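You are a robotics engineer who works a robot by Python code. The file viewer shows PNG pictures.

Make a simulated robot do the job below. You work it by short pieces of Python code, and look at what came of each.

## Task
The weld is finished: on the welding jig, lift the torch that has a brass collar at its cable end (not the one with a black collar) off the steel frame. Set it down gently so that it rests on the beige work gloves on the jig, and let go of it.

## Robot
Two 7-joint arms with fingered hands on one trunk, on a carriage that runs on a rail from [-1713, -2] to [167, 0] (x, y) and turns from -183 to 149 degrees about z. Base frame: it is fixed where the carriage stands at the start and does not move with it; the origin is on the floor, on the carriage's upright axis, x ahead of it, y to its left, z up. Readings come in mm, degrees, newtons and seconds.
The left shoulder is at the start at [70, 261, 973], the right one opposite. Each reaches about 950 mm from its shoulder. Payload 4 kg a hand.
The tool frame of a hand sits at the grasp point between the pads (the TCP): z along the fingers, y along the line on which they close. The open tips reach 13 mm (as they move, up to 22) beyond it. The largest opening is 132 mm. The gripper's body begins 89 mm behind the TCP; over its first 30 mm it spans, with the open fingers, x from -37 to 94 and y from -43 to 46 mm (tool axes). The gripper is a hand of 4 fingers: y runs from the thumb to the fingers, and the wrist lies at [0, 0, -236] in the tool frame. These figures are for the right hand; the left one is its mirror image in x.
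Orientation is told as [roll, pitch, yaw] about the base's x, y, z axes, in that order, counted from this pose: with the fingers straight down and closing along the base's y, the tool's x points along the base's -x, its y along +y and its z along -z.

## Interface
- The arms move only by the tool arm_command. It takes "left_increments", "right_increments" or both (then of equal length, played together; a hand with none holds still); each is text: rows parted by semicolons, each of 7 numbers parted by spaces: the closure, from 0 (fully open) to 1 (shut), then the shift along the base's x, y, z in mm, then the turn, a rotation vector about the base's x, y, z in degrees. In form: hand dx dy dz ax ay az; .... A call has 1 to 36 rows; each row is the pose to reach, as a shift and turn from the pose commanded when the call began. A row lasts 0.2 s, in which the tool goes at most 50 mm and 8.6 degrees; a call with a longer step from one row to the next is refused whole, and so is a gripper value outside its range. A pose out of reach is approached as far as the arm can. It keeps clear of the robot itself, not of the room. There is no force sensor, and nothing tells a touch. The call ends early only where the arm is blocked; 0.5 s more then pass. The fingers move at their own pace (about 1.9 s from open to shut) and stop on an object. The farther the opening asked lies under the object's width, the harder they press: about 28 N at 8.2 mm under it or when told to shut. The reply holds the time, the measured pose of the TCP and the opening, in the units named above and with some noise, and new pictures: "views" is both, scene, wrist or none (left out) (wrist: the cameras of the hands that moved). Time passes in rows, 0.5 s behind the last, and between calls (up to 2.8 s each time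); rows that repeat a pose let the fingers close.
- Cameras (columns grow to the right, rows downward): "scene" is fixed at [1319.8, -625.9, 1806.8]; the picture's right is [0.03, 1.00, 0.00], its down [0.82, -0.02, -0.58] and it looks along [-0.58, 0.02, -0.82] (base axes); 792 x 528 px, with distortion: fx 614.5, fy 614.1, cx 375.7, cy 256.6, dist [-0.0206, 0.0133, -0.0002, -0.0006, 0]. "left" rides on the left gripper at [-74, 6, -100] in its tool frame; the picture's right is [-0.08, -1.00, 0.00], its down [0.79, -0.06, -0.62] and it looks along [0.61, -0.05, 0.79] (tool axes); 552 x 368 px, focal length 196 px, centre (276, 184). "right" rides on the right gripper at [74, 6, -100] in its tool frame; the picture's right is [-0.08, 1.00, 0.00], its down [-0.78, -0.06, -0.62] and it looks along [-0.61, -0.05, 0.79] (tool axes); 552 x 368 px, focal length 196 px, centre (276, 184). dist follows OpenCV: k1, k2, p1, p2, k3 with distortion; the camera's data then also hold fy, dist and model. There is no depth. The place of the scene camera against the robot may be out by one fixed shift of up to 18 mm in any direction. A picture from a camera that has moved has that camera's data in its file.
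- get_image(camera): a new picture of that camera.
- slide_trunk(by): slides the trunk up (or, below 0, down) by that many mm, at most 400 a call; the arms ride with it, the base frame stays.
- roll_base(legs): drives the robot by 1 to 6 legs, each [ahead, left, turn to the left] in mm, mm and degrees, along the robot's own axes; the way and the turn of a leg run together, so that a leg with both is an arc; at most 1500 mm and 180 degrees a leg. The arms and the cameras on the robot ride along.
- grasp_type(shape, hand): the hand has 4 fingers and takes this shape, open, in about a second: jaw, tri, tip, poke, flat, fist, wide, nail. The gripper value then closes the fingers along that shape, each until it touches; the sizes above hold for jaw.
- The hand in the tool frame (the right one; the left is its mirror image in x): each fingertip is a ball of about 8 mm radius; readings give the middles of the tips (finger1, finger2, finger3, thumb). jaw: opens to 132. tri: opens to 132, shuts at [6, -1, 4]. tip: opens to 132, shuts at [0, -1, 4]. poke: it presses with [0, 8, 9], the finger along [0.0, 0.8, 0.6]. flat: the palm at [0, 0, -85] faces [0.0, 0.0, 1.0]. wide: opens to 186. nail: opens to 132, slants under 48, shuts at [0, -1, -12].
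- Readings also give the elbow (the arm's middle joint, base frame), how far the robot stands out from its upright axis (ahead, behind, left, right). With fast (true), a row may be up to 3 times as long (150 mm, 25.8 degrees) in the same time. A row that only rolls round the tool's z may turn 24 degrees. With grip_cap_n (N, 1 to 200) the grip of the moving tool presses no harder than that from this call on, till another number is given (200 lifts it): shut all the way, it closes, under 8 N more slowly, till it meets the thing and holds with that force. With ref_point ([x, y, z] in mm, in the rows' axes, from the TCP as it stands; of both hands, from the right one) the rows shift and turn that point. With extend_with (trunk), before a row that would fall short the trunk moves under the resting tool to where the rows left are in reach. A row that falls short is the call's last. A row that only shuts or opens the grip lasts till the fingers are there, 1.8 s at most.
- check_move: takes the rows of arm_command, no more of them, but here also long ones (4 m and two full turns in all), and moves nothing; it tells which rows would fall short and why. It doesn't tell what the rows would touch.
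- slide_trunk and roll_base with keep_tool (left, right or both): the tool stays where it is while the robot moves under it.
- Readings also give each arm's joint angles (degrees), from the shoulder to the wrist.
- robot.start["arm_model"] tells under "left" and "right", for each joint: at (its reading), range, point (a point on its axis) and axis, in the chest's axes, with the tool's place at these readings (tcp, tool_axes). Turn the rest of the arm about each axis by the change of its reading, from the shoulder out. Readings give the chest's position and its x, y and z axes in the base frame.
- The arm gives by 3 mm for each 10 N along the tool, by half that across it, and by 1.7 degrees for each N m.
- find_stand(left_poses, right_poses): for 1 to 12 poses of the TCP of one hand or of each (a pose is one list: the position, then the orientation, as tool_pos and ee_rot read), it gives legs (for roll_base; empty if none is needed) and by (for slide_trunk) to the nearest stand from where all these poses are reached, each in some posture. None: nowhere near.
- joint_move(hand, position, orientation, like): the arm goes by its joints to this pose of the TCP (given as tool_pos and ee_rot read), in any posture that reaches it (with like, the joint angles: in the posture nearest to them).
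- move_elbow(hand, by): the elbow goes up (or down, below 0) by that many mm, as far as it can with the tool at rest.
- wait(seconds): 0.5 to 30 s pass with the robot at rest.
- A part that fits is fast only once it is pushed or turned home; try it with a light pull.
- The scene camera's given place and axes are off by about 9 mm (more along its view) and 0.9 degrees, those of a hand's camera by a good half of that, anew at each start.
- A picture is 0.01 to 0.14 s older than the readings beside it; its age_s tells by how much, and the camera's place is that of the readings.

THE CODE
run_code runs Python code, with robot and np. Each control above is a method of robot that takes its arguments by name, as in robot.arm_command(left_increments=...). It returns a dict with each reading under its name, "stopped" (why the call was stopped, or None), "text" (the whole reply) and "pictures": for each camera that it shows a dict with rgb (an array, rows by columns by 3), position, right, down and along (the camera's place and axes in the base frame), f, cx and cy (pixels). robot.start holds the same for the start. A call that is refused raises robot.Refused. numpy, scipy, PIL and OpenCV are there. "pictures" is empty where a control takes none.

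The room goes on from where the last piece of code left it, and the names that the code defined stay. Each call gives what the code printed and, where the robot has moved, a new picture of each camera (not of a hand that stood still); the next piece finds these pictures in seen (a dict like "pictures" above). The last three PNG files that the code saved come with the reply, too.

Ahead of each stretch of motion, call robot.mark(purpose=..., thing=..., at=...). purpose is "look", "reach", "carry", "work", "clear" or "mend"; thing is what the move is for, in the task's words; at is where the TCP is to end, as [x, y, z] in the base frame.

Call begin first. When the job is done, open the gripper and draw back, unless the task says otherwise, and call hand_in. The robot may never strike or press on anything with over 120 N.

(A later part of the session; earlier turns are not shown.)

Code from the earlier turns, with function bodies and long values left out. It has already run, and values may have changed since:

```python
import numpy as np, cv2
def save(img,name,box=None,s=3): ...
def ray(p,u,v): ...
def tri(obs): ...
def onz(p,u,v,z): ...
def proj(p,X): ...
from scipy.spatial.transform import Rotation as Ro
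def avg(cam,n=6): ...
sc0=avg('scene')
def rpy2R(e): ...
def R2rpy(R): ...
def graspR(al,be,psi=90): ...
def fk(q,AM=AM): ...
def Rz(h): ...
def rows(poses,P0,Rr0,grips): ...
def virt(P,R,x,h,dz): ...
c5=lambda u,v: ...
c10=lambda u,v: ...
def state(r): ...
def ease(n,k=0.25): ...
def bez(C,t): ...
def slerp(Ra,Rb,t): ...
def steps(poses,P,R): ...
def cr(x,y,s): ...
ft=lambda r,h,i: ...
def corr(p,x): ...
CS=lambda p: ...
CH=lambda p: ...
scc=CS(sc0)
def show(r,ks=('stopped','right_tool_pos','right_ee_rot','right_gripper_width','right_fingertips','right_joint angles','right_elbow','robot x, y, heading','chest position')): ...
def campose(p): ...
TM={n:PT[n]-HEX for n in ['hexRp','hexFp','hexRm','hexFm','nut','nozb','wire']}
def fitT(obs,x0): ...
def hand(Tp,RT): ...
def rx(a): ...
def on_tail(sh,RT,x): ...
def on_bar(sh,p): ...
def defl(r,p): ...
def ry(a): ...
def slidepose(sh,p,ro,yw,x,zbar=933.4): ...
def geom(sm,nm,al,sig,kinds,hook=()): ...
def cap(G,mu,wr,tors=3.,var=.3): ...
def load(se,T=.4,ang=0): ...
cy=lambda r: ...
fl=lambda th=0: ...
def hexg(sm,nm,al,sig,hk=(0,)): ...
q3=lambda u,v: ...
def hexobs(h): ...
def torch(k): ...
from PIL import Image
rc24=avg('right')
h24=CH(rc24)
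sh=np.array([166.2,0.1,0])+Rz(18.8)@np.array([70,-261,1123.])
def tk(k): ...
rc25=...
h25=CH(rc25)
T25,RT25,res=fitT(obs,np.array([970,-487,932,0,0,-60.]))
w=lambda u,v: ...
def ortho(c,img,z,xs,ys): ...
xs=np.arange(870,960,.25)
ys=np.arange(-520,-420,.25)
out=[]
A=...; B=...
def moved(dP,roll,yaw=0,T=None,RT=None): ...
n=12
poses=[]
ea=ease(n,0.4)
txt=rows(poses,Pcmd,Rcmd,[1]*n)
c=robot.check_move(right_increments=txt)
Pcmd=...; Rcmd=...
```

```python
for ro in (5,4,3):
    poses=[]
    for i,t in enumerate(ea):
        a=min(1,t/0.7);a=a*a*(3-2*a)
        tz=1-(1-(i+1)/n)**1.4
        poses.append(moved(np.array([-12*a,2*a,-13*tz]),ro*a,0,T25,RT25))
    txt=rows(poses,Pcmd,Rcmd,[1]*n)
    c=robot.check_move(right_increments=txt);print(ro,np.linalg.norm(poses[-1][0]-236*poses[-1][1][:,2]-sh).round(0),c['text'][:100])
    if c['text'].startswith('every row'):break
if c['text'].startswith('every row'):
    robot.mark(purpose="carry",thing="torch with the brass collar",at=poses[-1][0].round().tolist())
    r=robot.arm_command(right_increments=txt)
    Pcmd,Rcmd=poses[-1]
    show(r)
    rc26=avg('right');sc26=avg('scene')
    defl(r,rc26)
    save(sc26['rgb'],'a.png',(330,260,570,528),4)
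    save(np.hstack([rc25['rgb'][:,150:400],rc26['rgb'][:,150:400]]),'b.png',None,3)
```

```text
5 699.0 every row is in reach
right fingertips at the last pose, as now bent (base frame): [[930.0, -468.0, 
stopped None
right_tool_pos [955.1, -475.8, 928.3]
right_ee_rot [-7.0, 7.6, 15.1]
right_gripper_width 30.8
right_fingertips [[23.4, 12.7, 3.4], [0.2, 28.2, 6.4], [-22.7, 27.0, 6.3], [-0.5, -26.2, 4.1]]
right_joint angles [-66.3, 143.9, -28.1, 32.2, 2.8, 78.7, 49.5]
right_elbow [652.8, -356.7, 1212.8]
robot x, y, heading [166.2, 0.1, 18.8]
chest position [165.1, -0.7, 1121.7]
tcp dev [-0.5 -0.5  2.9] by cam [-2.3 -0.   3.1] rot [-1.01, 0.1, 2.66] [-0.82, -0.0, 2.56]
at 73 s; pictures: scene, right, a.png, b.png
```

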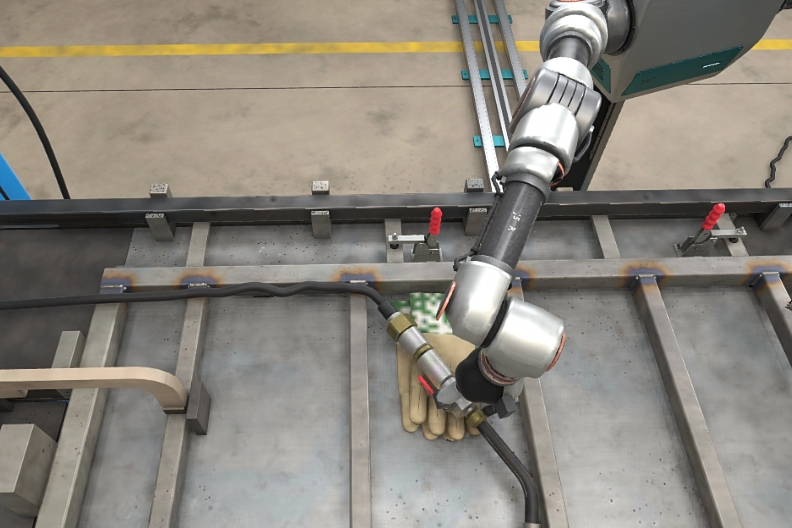

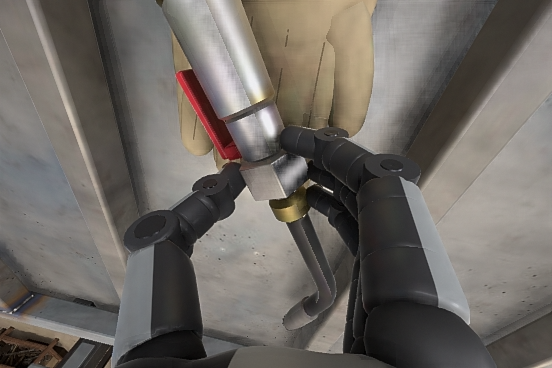

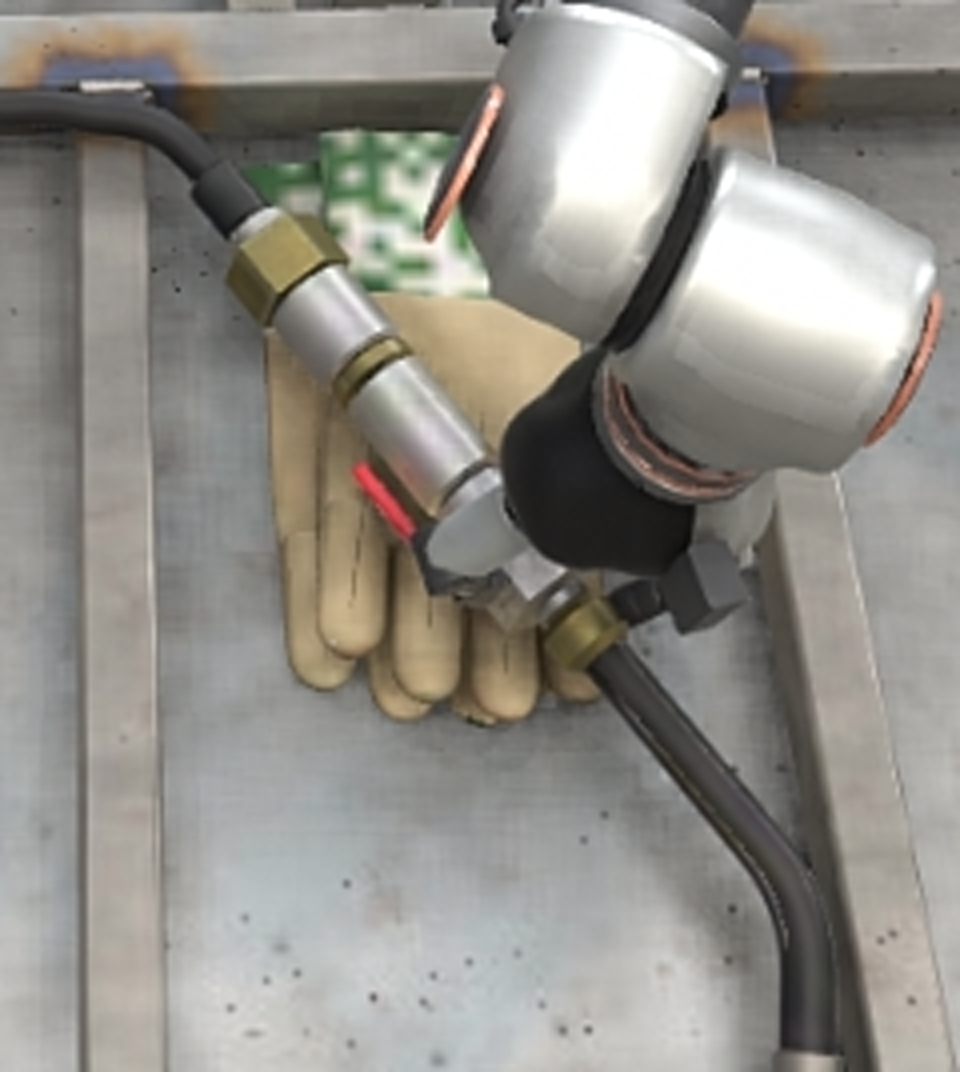

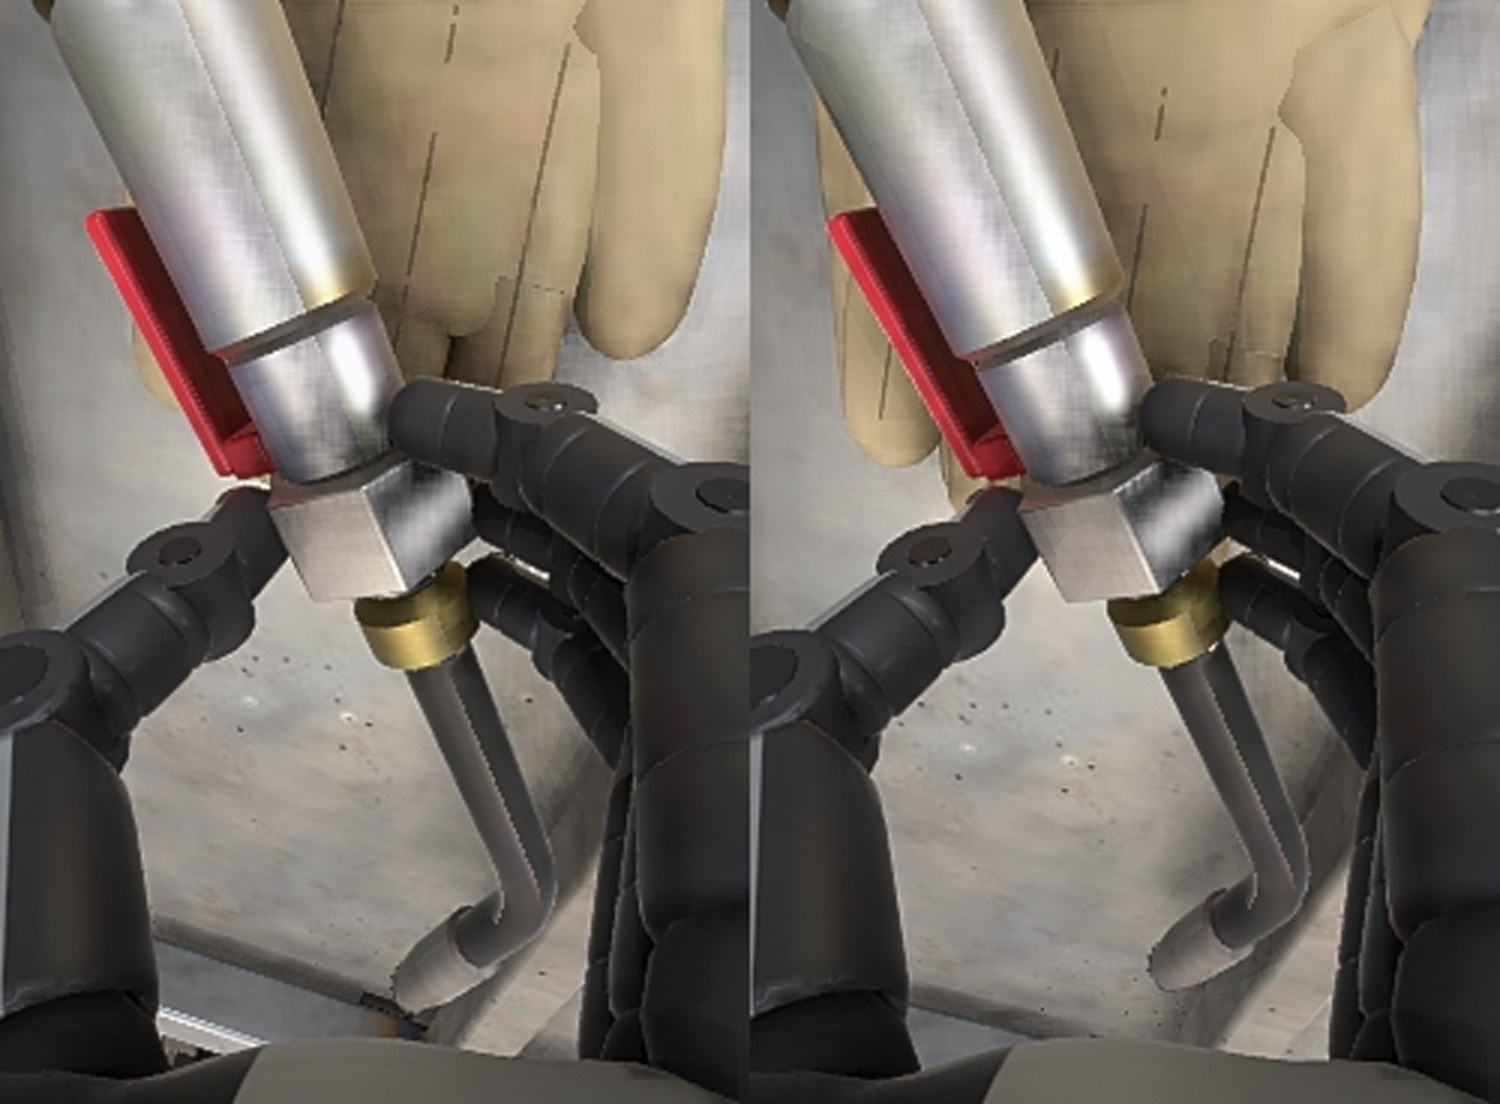

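```python
h26=CH(rc26);m=cr(330,260,4)
obs=[(h26,'hexRp',q3(1022,508),1),(h26,'hexRm',q3(1113,488),1),(h26,'hexFm',q3(1151,595),1),(h26,'hexFp',q3(1063,601),1),(h26,'nozb',q3(1220,925),1),(h26,'wire',q3(1150,985),.3),
(scc,'tail',m(211,178),1),(scc,'collar',m(286,268),1),(scc,'ring',m(372,371),1),(scc,'nut',m(584,634),1),(scc,'nozb',m(807,1055),.5)]
T26,RT26,res=fitT(obs,np.array([970,-487,932,0,0,-60.]))
print(T26,Ro.from_matrix(RT26).as_euler('yxz',degrees=True),res.round(1))
for n_ in ('tail','collar','ring','nut','nozb','wire'):print(n_,T26+RT26@TM[n_])
print('neck',T26+RT26@[0,128,0],T26+RT26@[8,150,0],'tip',T26+RT26@[83,241,2])
P,R=state(r)
for t_ in r['right_fingertips']:print((RT26.T@(P+R@np.array(t_)-T26)).round(1),(P+R@np.array(t_)).round(0))
Image.fromarray(cv2.resize(rc26['rgb'],None,fx=2.5,fy=2.5,interpolation=cv2.INTER_CUBIC)).save('a.png')
save(sc26['rgb'],'b.png',(345,275,475,435),8)
```

```text
[1670.2 -762.5 2667.4] [-38.1  -2.8 122.2] [ 21.9  65.5  -7.2  70.8 -18.4  36.3   9.6  35.7 -33.7 -61.8  -2.9 -22.6
   0.7   0.2  -0.4  -0.7  -0.1   0.4  -0.1  -0.4   0.4   0. ]
tail [1852.  -648.2 2678. ]
collar [1808.4 -675.5 2675.4]
ring [1757.3 -707.7 2672.5]
nut [1645.8 -778.1 2666.2]
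nozb [1500.1 -840.8 2682.5]
wire [1420.4 -836.9 2713.4]
neck [1562.  -830.5 2661.1] [1539.8 -837.  2664.9] tip [1430.1 -837.8 2708.3]
[ -554.1   557.1 -1745.9] [ 929. -470.  927.]
[ -553.6   531.7 -1757.9] [ 947. -450.  919.]
[ -562.1   510.5 -1756.1] [ 969. -445.  916.]
[ -588.6   545.2 -1718.5] [ 962. -501.  927.]
at 73 s; pictures: a.png, b.png
```

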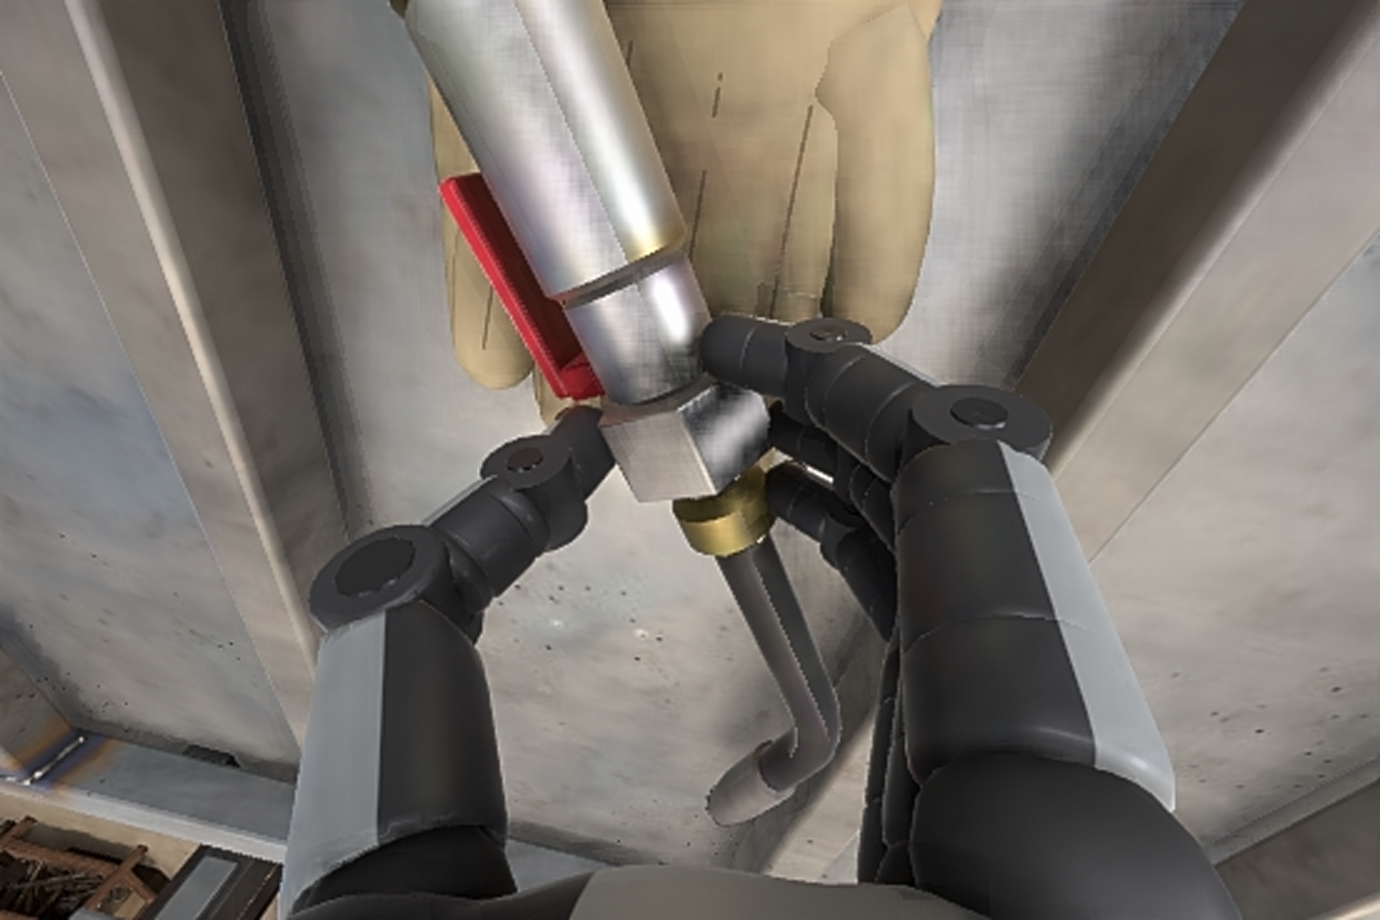

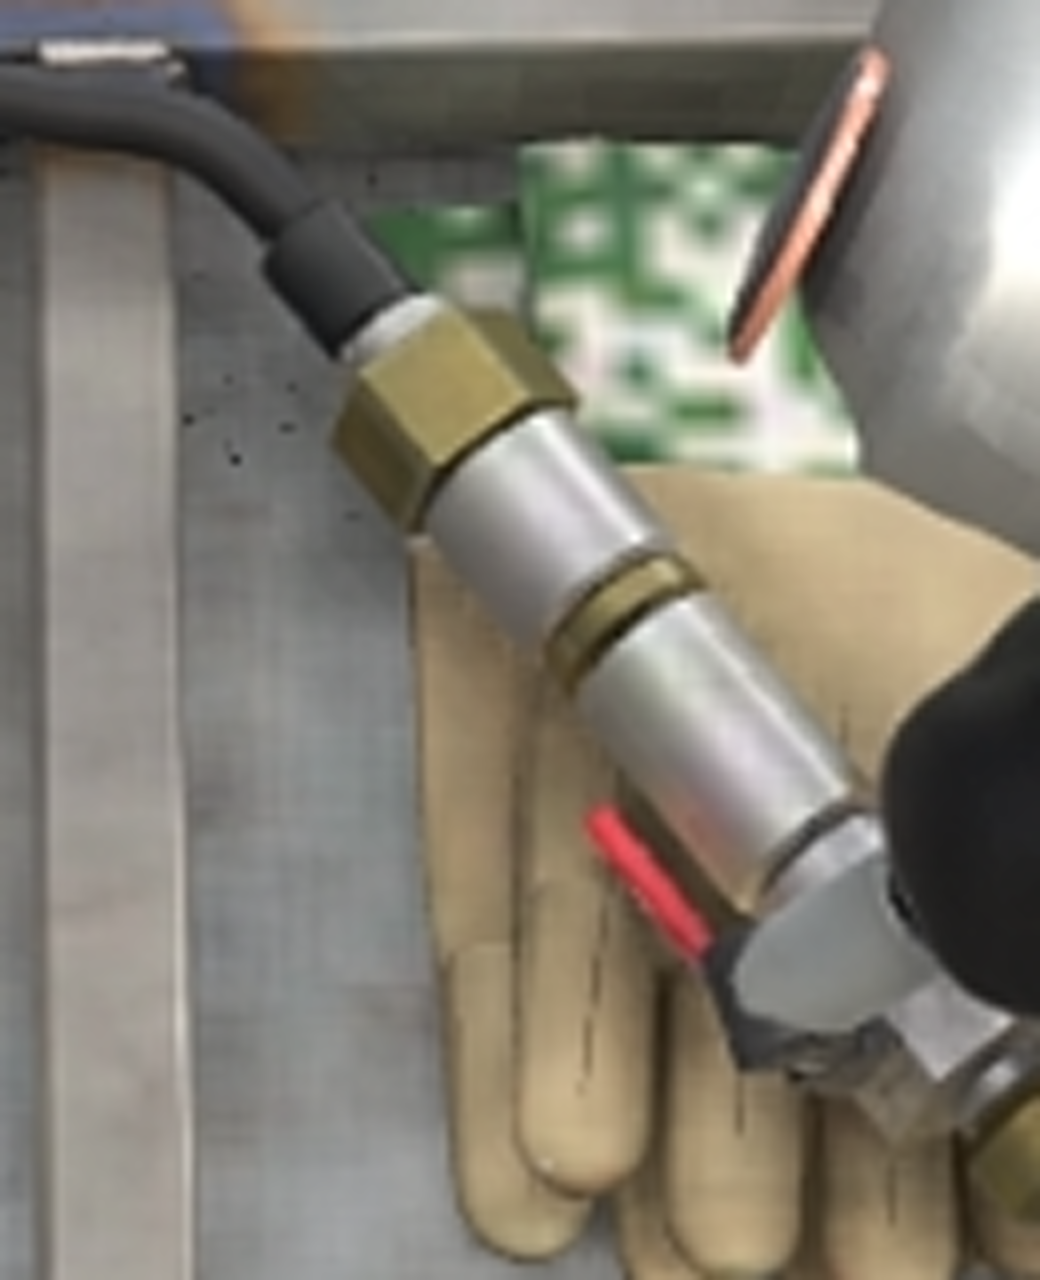

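```python
def x0of(T,RT):return np.array([*T,*Ro.from_matrix(RT).as_rotvec(degrees=True)])
def rep(T,RT,res):
    print(T.round(1),Ro.from_matrix(RT).as_euler('yxz',degrees=True).round(1),res.round(1))
    for n_ in ('tail','collar','ring','nut','nozb','wire'):print(n_,T+RT@TM[n_])
    print('neck',T+RT@[0,128,0],T+RT@[8,150,0],'tip',T+RT@[83,241,2],'trig',T+RT@[32,-73,-5],T+RT@[32,-13,-5])
T26,RT26,res=fitT(obs,x0of(T25+[-12,2,-9],RT25));rep(T26,RT26,res)
P,R=state(r)
for t_ in r['right_fingertips']:print((RT26.T@(P+R@np.array(t_)-T26)).round(1),(P+R@np.array(t_)).round(0))
```

```text
[1254.8 -602.3 1664.6] [-41.   60.1 -94.5] [ 99.1 114.   68.  119.8  52.5  82.3  82.8  81.3  13.8 -39.5  10.2 -18.5
  29.6  37.5  14.5  18.7  -0.8  -0.7 -15.2 -29.2  -0.6  -0.5]
tail [1147.8 -593.8 1478.3]
collar [1173.4 -595.9 1522.9]
ring [1203.5 -598.2 1575.4]
nut [1269.  -603.2 1689.8]
nozb [1322.9 -630.7 1837.3]
wire [1319.8 -674.6 1910.8]
neck [1318.4 -607.4 1775.5] [1324.4 -613.9 1797.2] tip [1321.5 -669.1 1901.4] trig [1201.4 -625.6 1609.9] [1231.3 -628.  1661.9]
[-131.  -806.9   10.8] [ 929. -470.  927.]
[-159.  -805.8   11.5] [ 947. -450.  919.]
[-177.2 -797.3    0.5] [ 969. -445.  916.]
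[-129.7 -788.3  -30.9] [ 962. -501.  927.]
at 73 s; pictures: none, as the robot has not moved
```

```python
for k in ('position','right','down','along','f','cx','cy'):print(k,h26[k],h25[k],rc26[k],rc25[k])
```

```text
position [1898.1  576.5  625.4] [ 899.3 -467.5 1041.1] [ 891.8 -473.9 1035.2] [ 899.6 -469.9 1040.9]
right [0.3 0.7 0.6] [-0.2  1.  -0.2] [-0.2  1.  -0.1] [-0.2  1.  -0.2]
down [ 0.9 -0.2 -0.3] [0.8 0.3 0.5] [0.8 0.2 0.5] [0.8 0.3 0.5]
along [-0.1  0.7 -0.7] [ 0.6 -0.1 -0.8] [ 0.5 -0.  -0.8] [ 0.6 -0.1 -0.8]
f 196.4 196.4 196.4 196.4
cx 276.0 276.0 276.0 276.0
cy 184.0 184.0 184.0 184.0
at 73 s; pictures: none, as the robot has not moved
```

```python
ax=lambda p:np.column_stack([p['right'],p['down'],p['along']])
for a_,b_ in ((rc25,h25),(rc24,h24)):
    print(Ro.from_matrix(ax(a_).T@ax(b_)).as_rotvec(degrees=True).round(2).tolist(),(ax(a_).T@(b_['position']-a_['position'])).round(2).tolist())
_cR=ax(rc25).T@ax(h25);_ct=ax(rc25).T@(h25['position']-rc25['position'])
def CH(p):
    q=dict(p);M=ax(p)@_cR;q['position']=p['position']+ax(p)@_ct;q['right'],q['down'],q['along']=M.T;return q
h26=CH(rc26)
obs=[(h26 if o[0] is not scc else scc,*o[1:]) for o in obs]
T26,RT26,res=fitT(obs,x0of(T25+[-12,2,-9],RT25));rep(T26,RT26,res)
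P,R=state(r)
for t_ in r['right_fingertips']:print((RT26.T@(P+R@np.array(t_)-T26)).round(1),(P+R@np.array(t_)).round(0))
```

```text
[-0.38, -0.51, 0.07] [2.34, 0.52, -0.5]
[-0.38, -0.51, 0.07] [2.34, 0.52, -0.5]
[ 955.7 -476.3  913.7] [ 19.9   1.7 -57.5] [ 0.1  1.2 -0.9  0.7  0.4 -1.5  0.8 -1.2 -0.   1.4  0.4 -2.   0.3 -0.2
 -0.7 -0.9 -0.2  0.5 -0.1 -0.1 -1.   0.4]
tail [ 774.5 -591.9  907.4]
collar [ 817.9 -564.2  908.9]
ring [ 868.9 -531.6  910.7]
nut [ 980.1 -460.7  914.9]
nozb [1129.4 -405.   911.4]
wire [1212.3 -415.2  892.5]
neck [1063.5 -407.4  917.4] [1086.2 -401.9  915.3] tip [1201.8 -412.6  894.4] trig [ 909.8 -539.2  895.9] [ 960.4 -506.9  897.7]
[-22.9 -18.9   6. ] [ 929. -470.  927.]
[-27.1   6.6  -4.8] [ 947. -450.  919.]
[-18.5  27.9  -5.3] [ 969. -445.  916.]
[18.5 -7.4 21.5] [ 962. -501.  927.]
at 73 s; pictures: none, as the robot has not moved
```

```python
n=7
for ro in (3,2,1,0):
    poses=[moved(np.array([-1,-2,-3.])*t,ro*t,7*t,T26,RT26) for t in ease(n,0.3)]
    txt=rows(poses,Pcmd,Rcmd,[1]*n)
    c=robot.check_move(right_increments=txt);print(ro,np.linalg.norm(poses[-1][0]-236*poses[-1][1][:,2]-sh).round(0),c['text'][:100])
    if c['text'].startswith('every row'):break
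if c['text'].startswith('every row'):
    robot.mark(purpose="carry",thing="torch with the brass collar",at=poses[-1][0].round().tolist())
    r=robot.arm_command(right_increments=txt)
    Pcmd,Rcmd=poses[-1]
    show(r)
    rc27=avg('right');sc27=avg('scene')
    defl(r,rc27)
    save(sc27['rgb'],'a.png',(330,260,570,528),4)
    save(np.hstack([rc26['rgb'][:,150:400],rc27['rgb'][:,150:400]]),'b.png',None,3)
```

```text
3 705.0 every row is in reach
right fingertips at the last pose, as now bent (base frame): [[926.0, -473.0, 
stopped None
right_tool_pos [952.5, -476.4, 928.6]
right_ee_rot [-4.4, 7.6, 19.4]
right_gripper_width 31.1
right_fingertips [[23.1, 13.8, 3.9], [0.0, 28.9, 4.8], [-23.4, 25.9, 6.7], [0.3, -25.7, 3.4]]
right_joint angles [-66.7, 143.7, -30.1, 31.7, 6.5, 80.0, 43.8]
right_elbow [654.4, -355.7, 1209.9]
robot x, y, heading [166.2, 0.1, 18.8]
chest position [164.3, -0.0, 1120.9]
tcp dev [-2.4  1.4  6.2] by cam [-2.1  3.3  7.6] rot [-0.9, -1.04, -0.47] [-0.95, -0.97, -0.68]
at 74 s; pictures: scene, right, a.png, b.png
```

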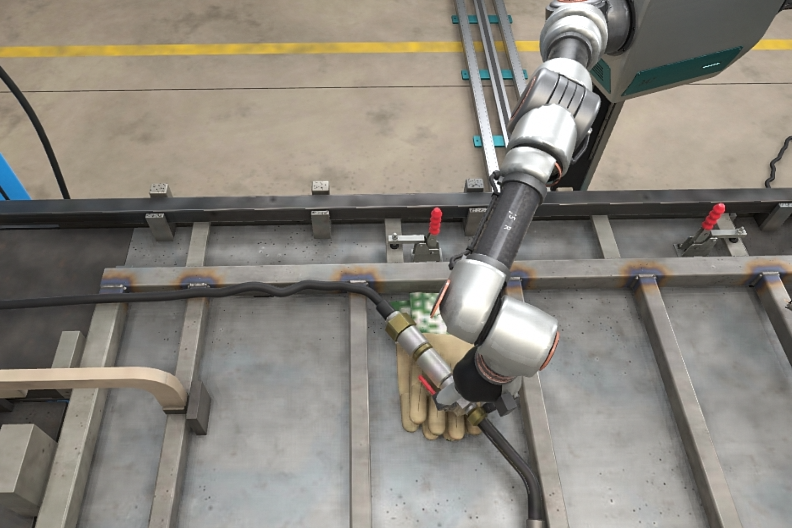

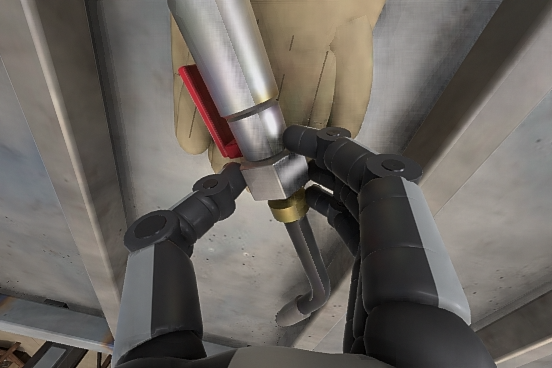

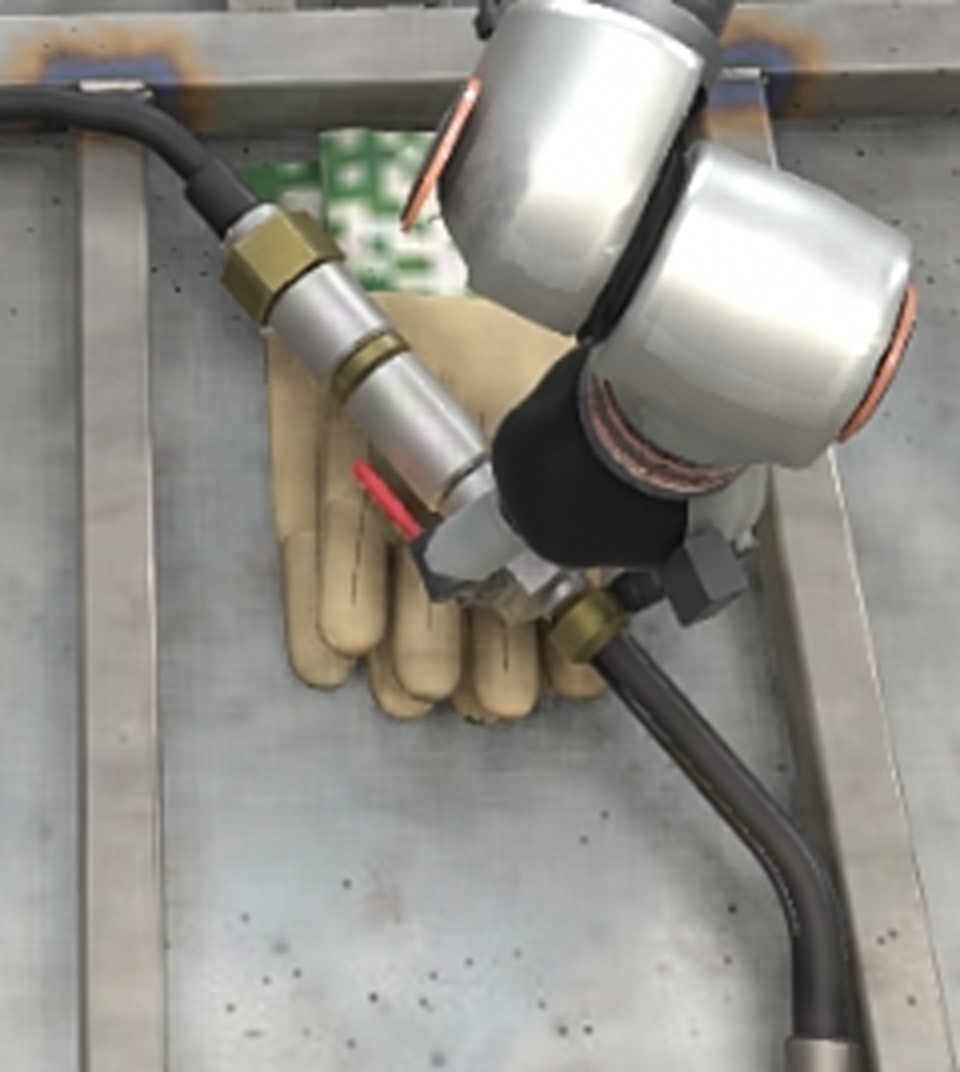

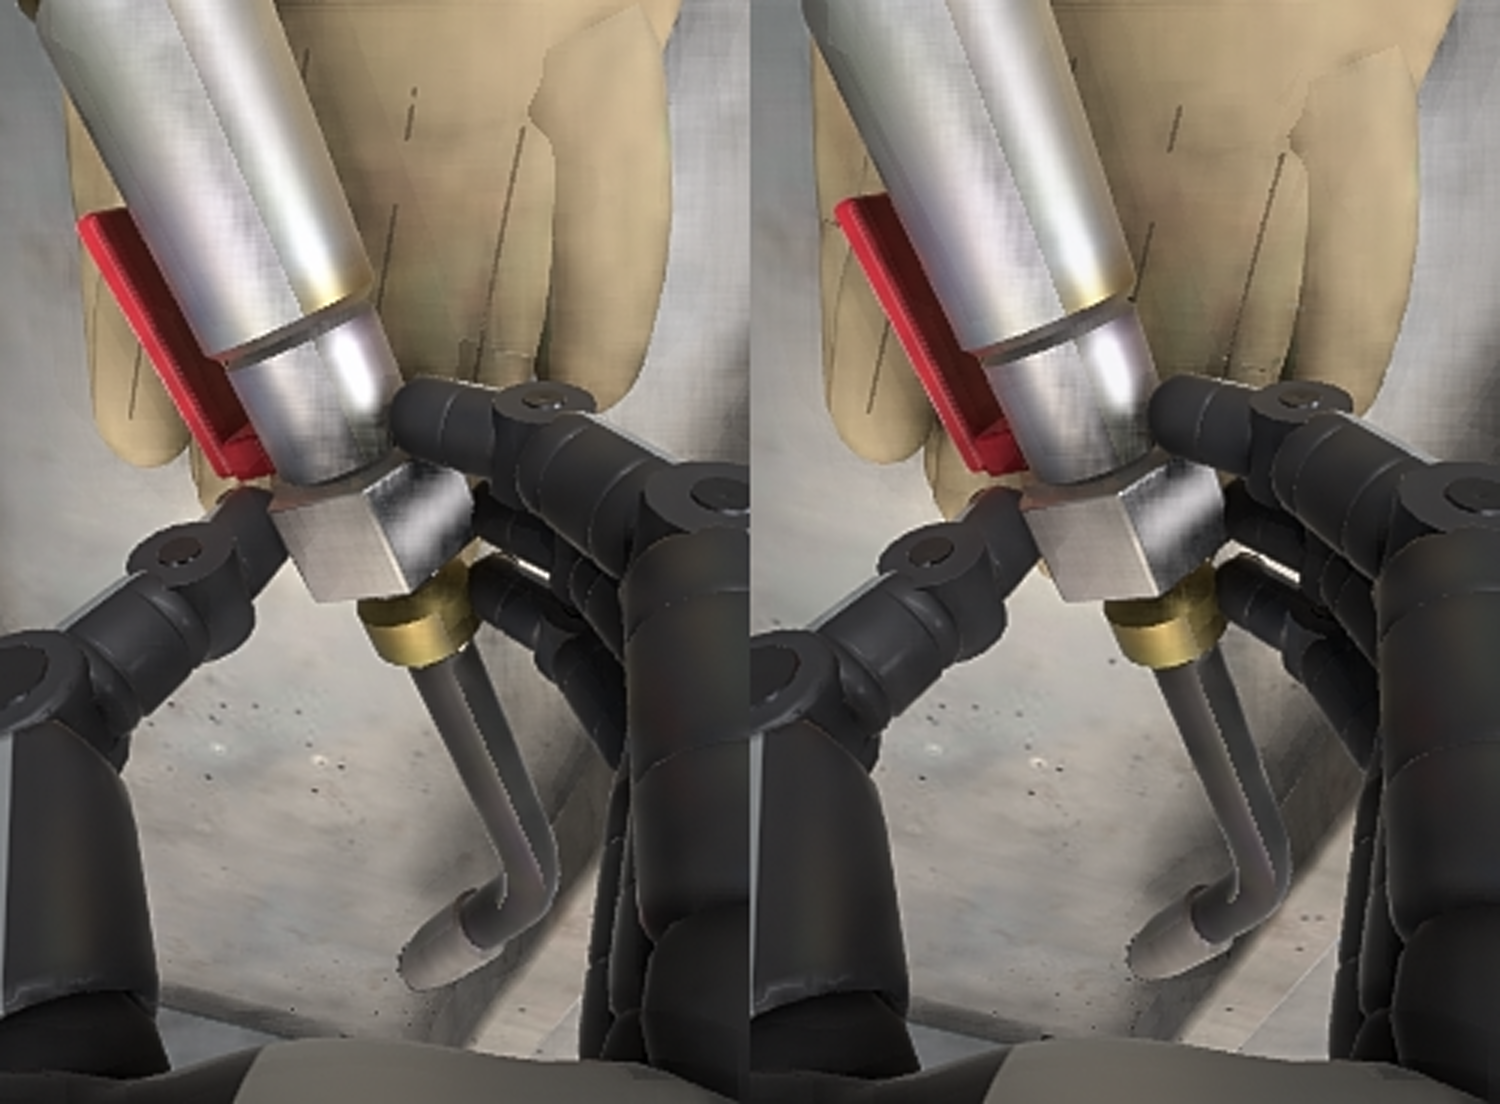

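```python
h27=CH(rc27);m=cr(330,260,4)
obs=[(h27,'hexRp',q3(1024,510),1),(h27,'hexRm',q3(1121,492),1),(h27,'hexFm',q3(1155,597),1),(h27,'hexFp',q3(1063,602),1),(h27,'nozb',q3(1200,915),1),(h27,'wire',q3(1128,974),.3),
(scc,'tail',m(204,175),1),(scc,'collar',m(282,266),1),(scc,'ring',m(370,366),1),(scc,'nut',m(589,626),1),(scc,'nozb',m(819,1040),.5)]
T27,RT27,res=fitT(obs,x0of(T26,RT26));rep(T27,RT27,res)
P,R=state(r)
for t_ in r['right_fingertips']:print((RT27.T@(P+R@np.array(t_)-T27)).round(1),(P+R@np.array(t_)).round(0))
# bar faces, from the hand camera
X_=np.arange(860,1300,.5);Y_=np.arange(-680,-320,.5)
Image.fromarray(np.hstack([ortho(scc,sc27['rgb'],916,X_,Y_),ortho(h27,rc27['rgb'],916,X_,Y_)])).save('a.png')
save(sc27['rgb'],'b.png',(470,400,580,528),8)
```

```text
[ 954.6 -474.7  916.3] [ 19.8   0.5 -55.9] [ 0.   0.8 -0.9  0.4  0.3 -1.2  0.6 -1.   0.2  1.9  0.3 -1.8  0.2 -0.5
 -0.8 -1.4  0.1  0.6  0.2  0.4 -0.6  1.1]
tail [ 776.5 -595.1  914.3]
collar [ 819.2 -566.3  914.8]
ring [ 869.3 -532.4  915.4]
nut [ 978.7 -458.5  916.9]
nozb [1126.3 -398.8  910.2]
wire [1209.2 -407.   890.1]
neck [1060.7 -403.   917.4] [1083.1 -396.9  914.9] tip [1198.6 -404.8  892.1] trig [ 910.2 -539.   900.1] [ 959.9 -505.4  900.6]
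[-21.3 -22.    3.7] [ 926. -472.  927.]
[-27.7   3.6  -4.3] [ 942. -450.  922.]
[-17.7  25.   -6. ] [ 965. -445.  917.]
[19.9 -9.6 18.9] [ 961. -501.  927.]
at 74 s; pictures: a.png, b.png
```

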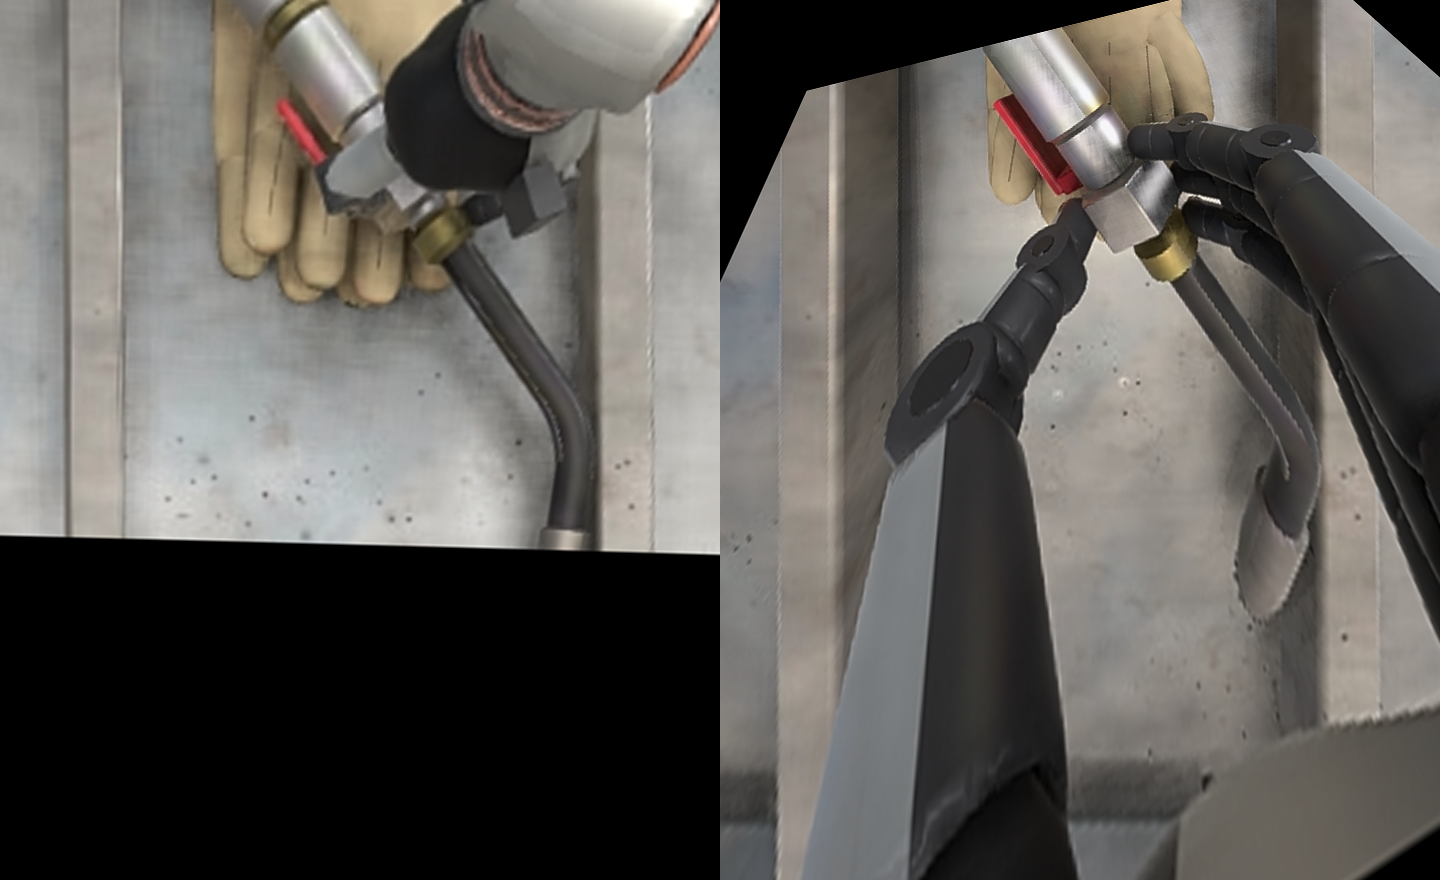

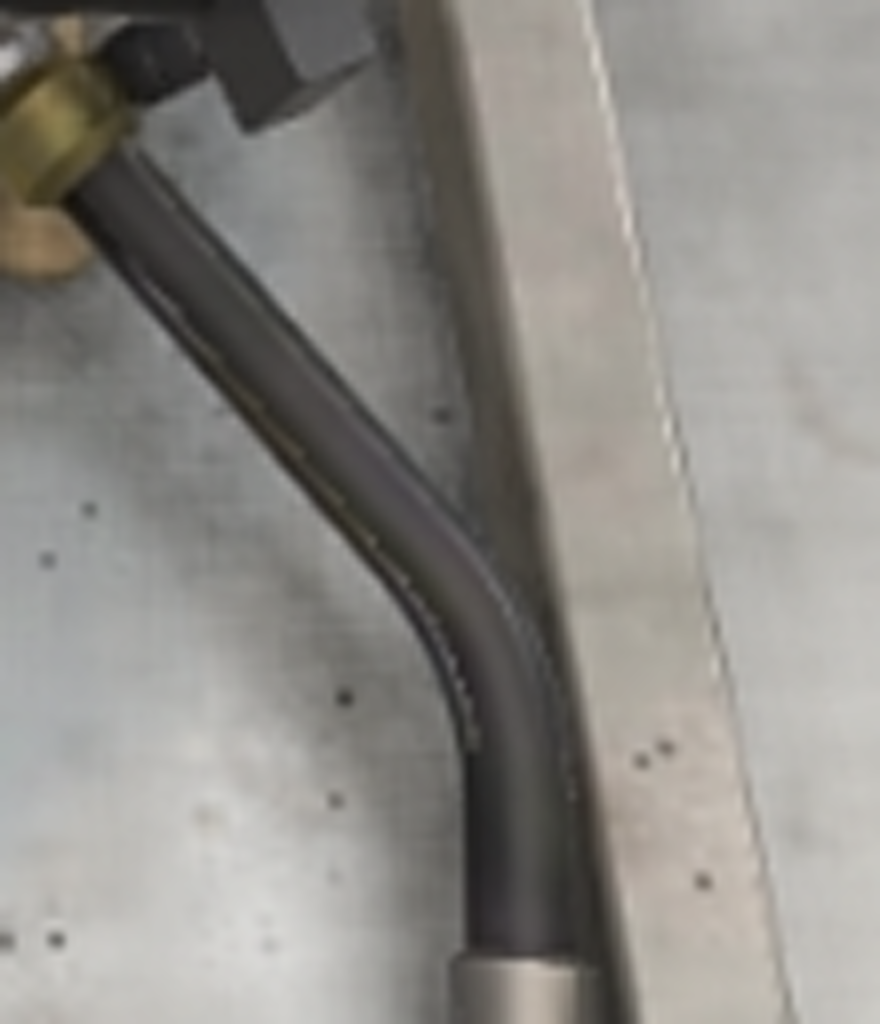

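```python
seg=[moved(np.array([-1.5,-4,5.])*t,0,-2.5*t,T27,RT27) for t in ease(5,0.3)]
g=[1,1,1,1,1,.9,.82,.78,.74,.70,.66,.62]
poses=seg+[seg[-1]]*7
txt=rows(poses,Pcmd,Rcmd,g)
c=robot.check_move(right_increments=txt);print(c['text'][:200])
if c['text'].startswith('every row'):
    robot.mark(purpose="carry",thing="torch with the brass collar",at=poses[-1][0].round().tolist())
    r=robot.arm_command(right_increments=txt)
    Pcmd,Rcmd=poses[-1]
    show(r)
    rc28=avg('right');sc28=avg('scene')
    defl(r,rc28)
    save(sc28['rgb'],'a.png',(330,260,570,528),4)
    save(np.hstack([rc27['rgb'][:,150:400],rc28['rgb'][:,150:400]]),'b.png',None,3)
```

```text
every row is in reach
right fingertips at the last pose, as now bent (base frame): [[923.0, -473.0, 927.0], [941.0, -454.0, 922.0], [963.0, -450.0, 919.0], [956.0, -505.0, 928.0]]
stopped None
right_tool_pos [948.5, -481.0, 928.9]
right_ee_rot [-4.5, 7.4, 15.8]
right_gripper_width 50.8
right_fingertips [[23.0, 33.7, 5.8], [0.2, 33.8, 6.0], [-23.1, 33.2, 6.0], [0.3, -36.1, 2.7]]
right_joint angles [-66.5, 142.3, -27.7, 30.9, 4.0, 80.5, 47.5]
right_elbow [650.7, -363.5, 1210.5]
robot x, y, heading [166.2, 0.1, 18.8]
chest position [164.7, -1.3, 1120.6]
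tcp dev [-4.8  0.8  1.5] by cam [-5.   2.   3.6] rot [-0.99, -1.21, -1.56] [-0.7, -1.28, -1.82]
at 78 s; pictures: scene, right, a.png, b.png
```

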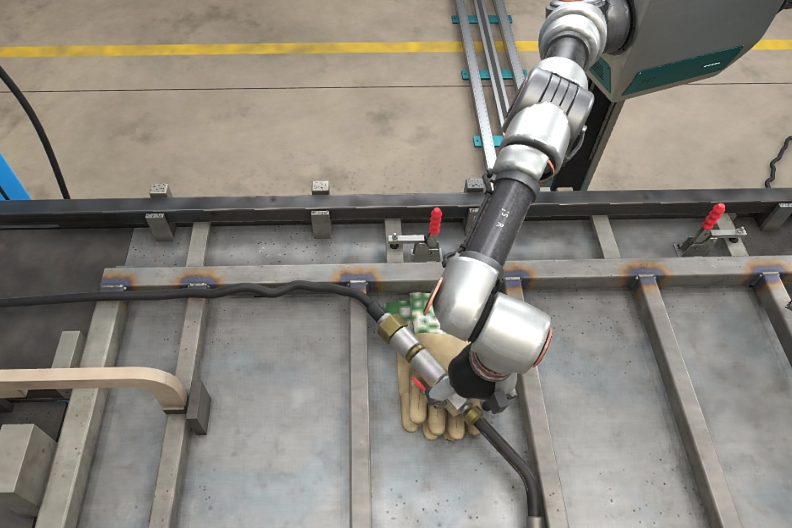

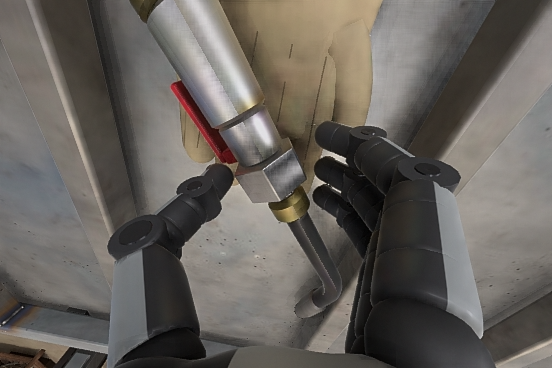

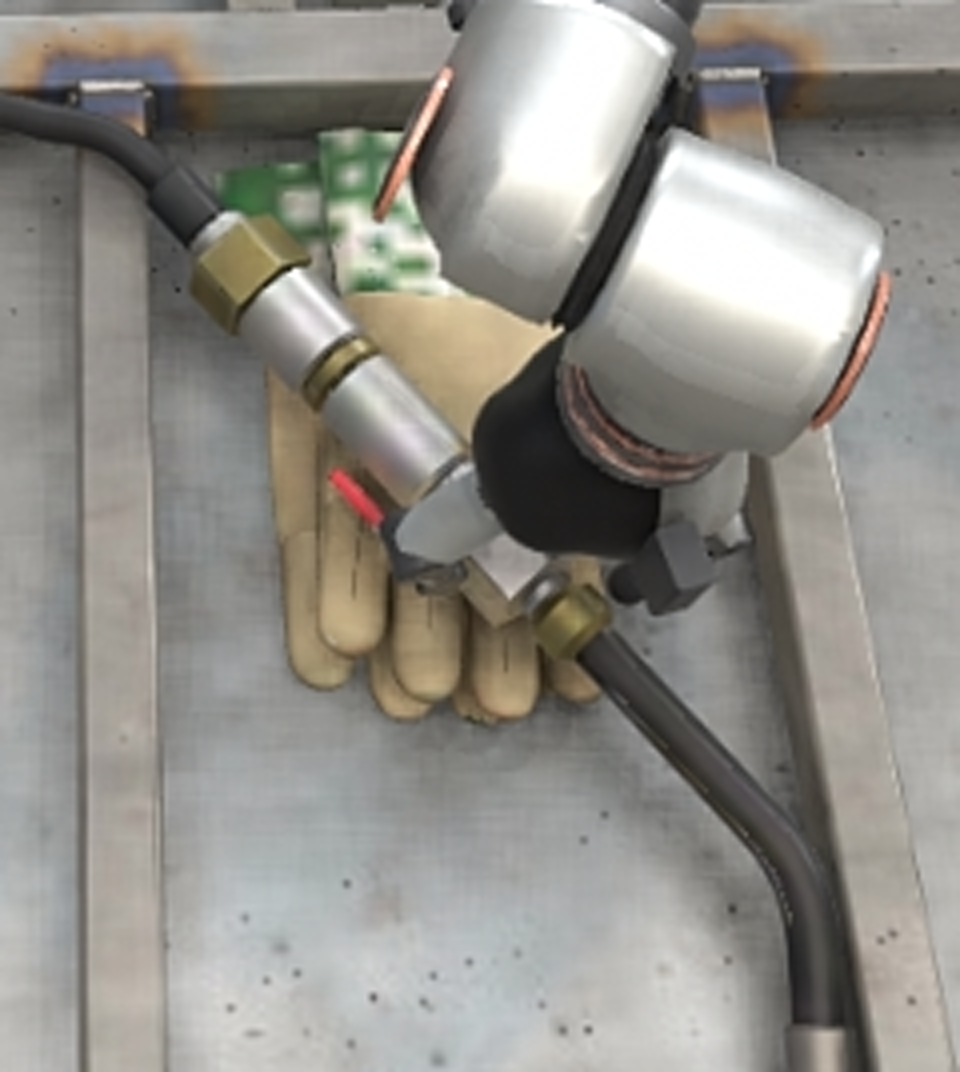

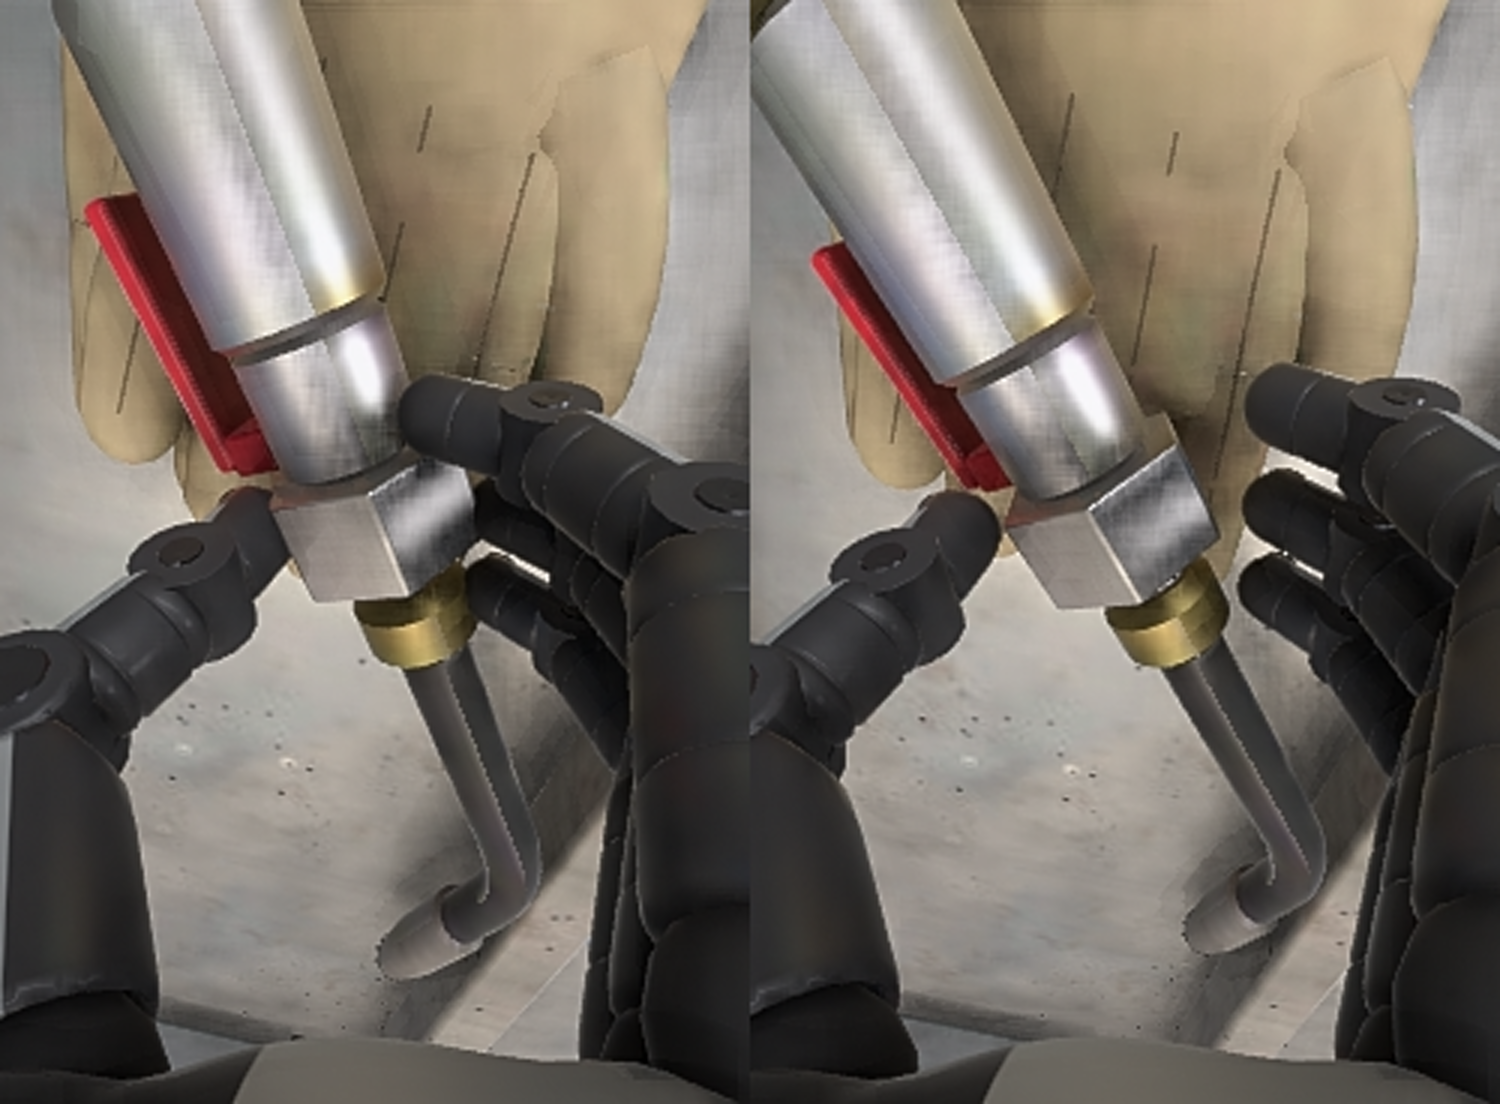

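```python
h28=CH(rc28);m=cr(330,260,4)
obs=[(h28,'hexRp',q3(1008,529),1),(h28,'hexRm',q3(1088,509),1),(h28,'hexFm',q3(1135,600),1),(h28,'hexFp',q3(1058,608),1),(h28,'nozb',q3(1248,895),1),(h28,'wire',q3(1188,945),.3),
(scc,'tail',m(166,180),1),(scc,'collar',m(250,270),1),(scc,'ring',m(342,370),1),(scc,'nut',m(574,621),1),(scc,'nozb',m(818,1027),.5)]
T28,RT28,res=fitT(obs,x0of(T27,RT27));rep(T28,RT28,res)
X_=np.arange(700,1300,.6);Y_=np.arange(-700,-320,.6)
Image.fromarray(np.hstack([ortho(scc,sc28['rgb'],916,X_,Y_),ortho(h28,rc28['rgb'],916,X_,Y_)])).save('a.png')
save(sc28['rgb'],'b.png',(330,270,450,380),9)
save(rc28['rgb'],'c.png',(250,220,390,350),7)
```

```text
[ 953.1 -482.3  916.1] [ 26.6  -0.3 -53.1] [ 0.4 -0.1 -0.7  0.1  0.9  0.3  0.6 -0.7 -0.1  1.1  0.4 -2.  -0.  -0.1
 -1.5 -1.2 -0.3  0.3 -0.6  0.4 -0.7  0.8]
tail [ 781.3 -611.5  917.2]
collar [ 822.5 -580.6  917. ]
ring [ 870.8 -544.2  916.6]
nut [ 976.3 -465.   916.3]
nozb [1120.  -397.1  903.5]
wire [1201.2 -399.1  876.4]
neck [1055.4 -405.4  915.4] [1077.3 -397.9  911.7] tip [1190.7 -397.6  879.4] trig [ 910.5 -547.3  897.7] [ 958.5 -511.3  897.3]
at 78 s; pictures: a.png, b.png, c.png
```

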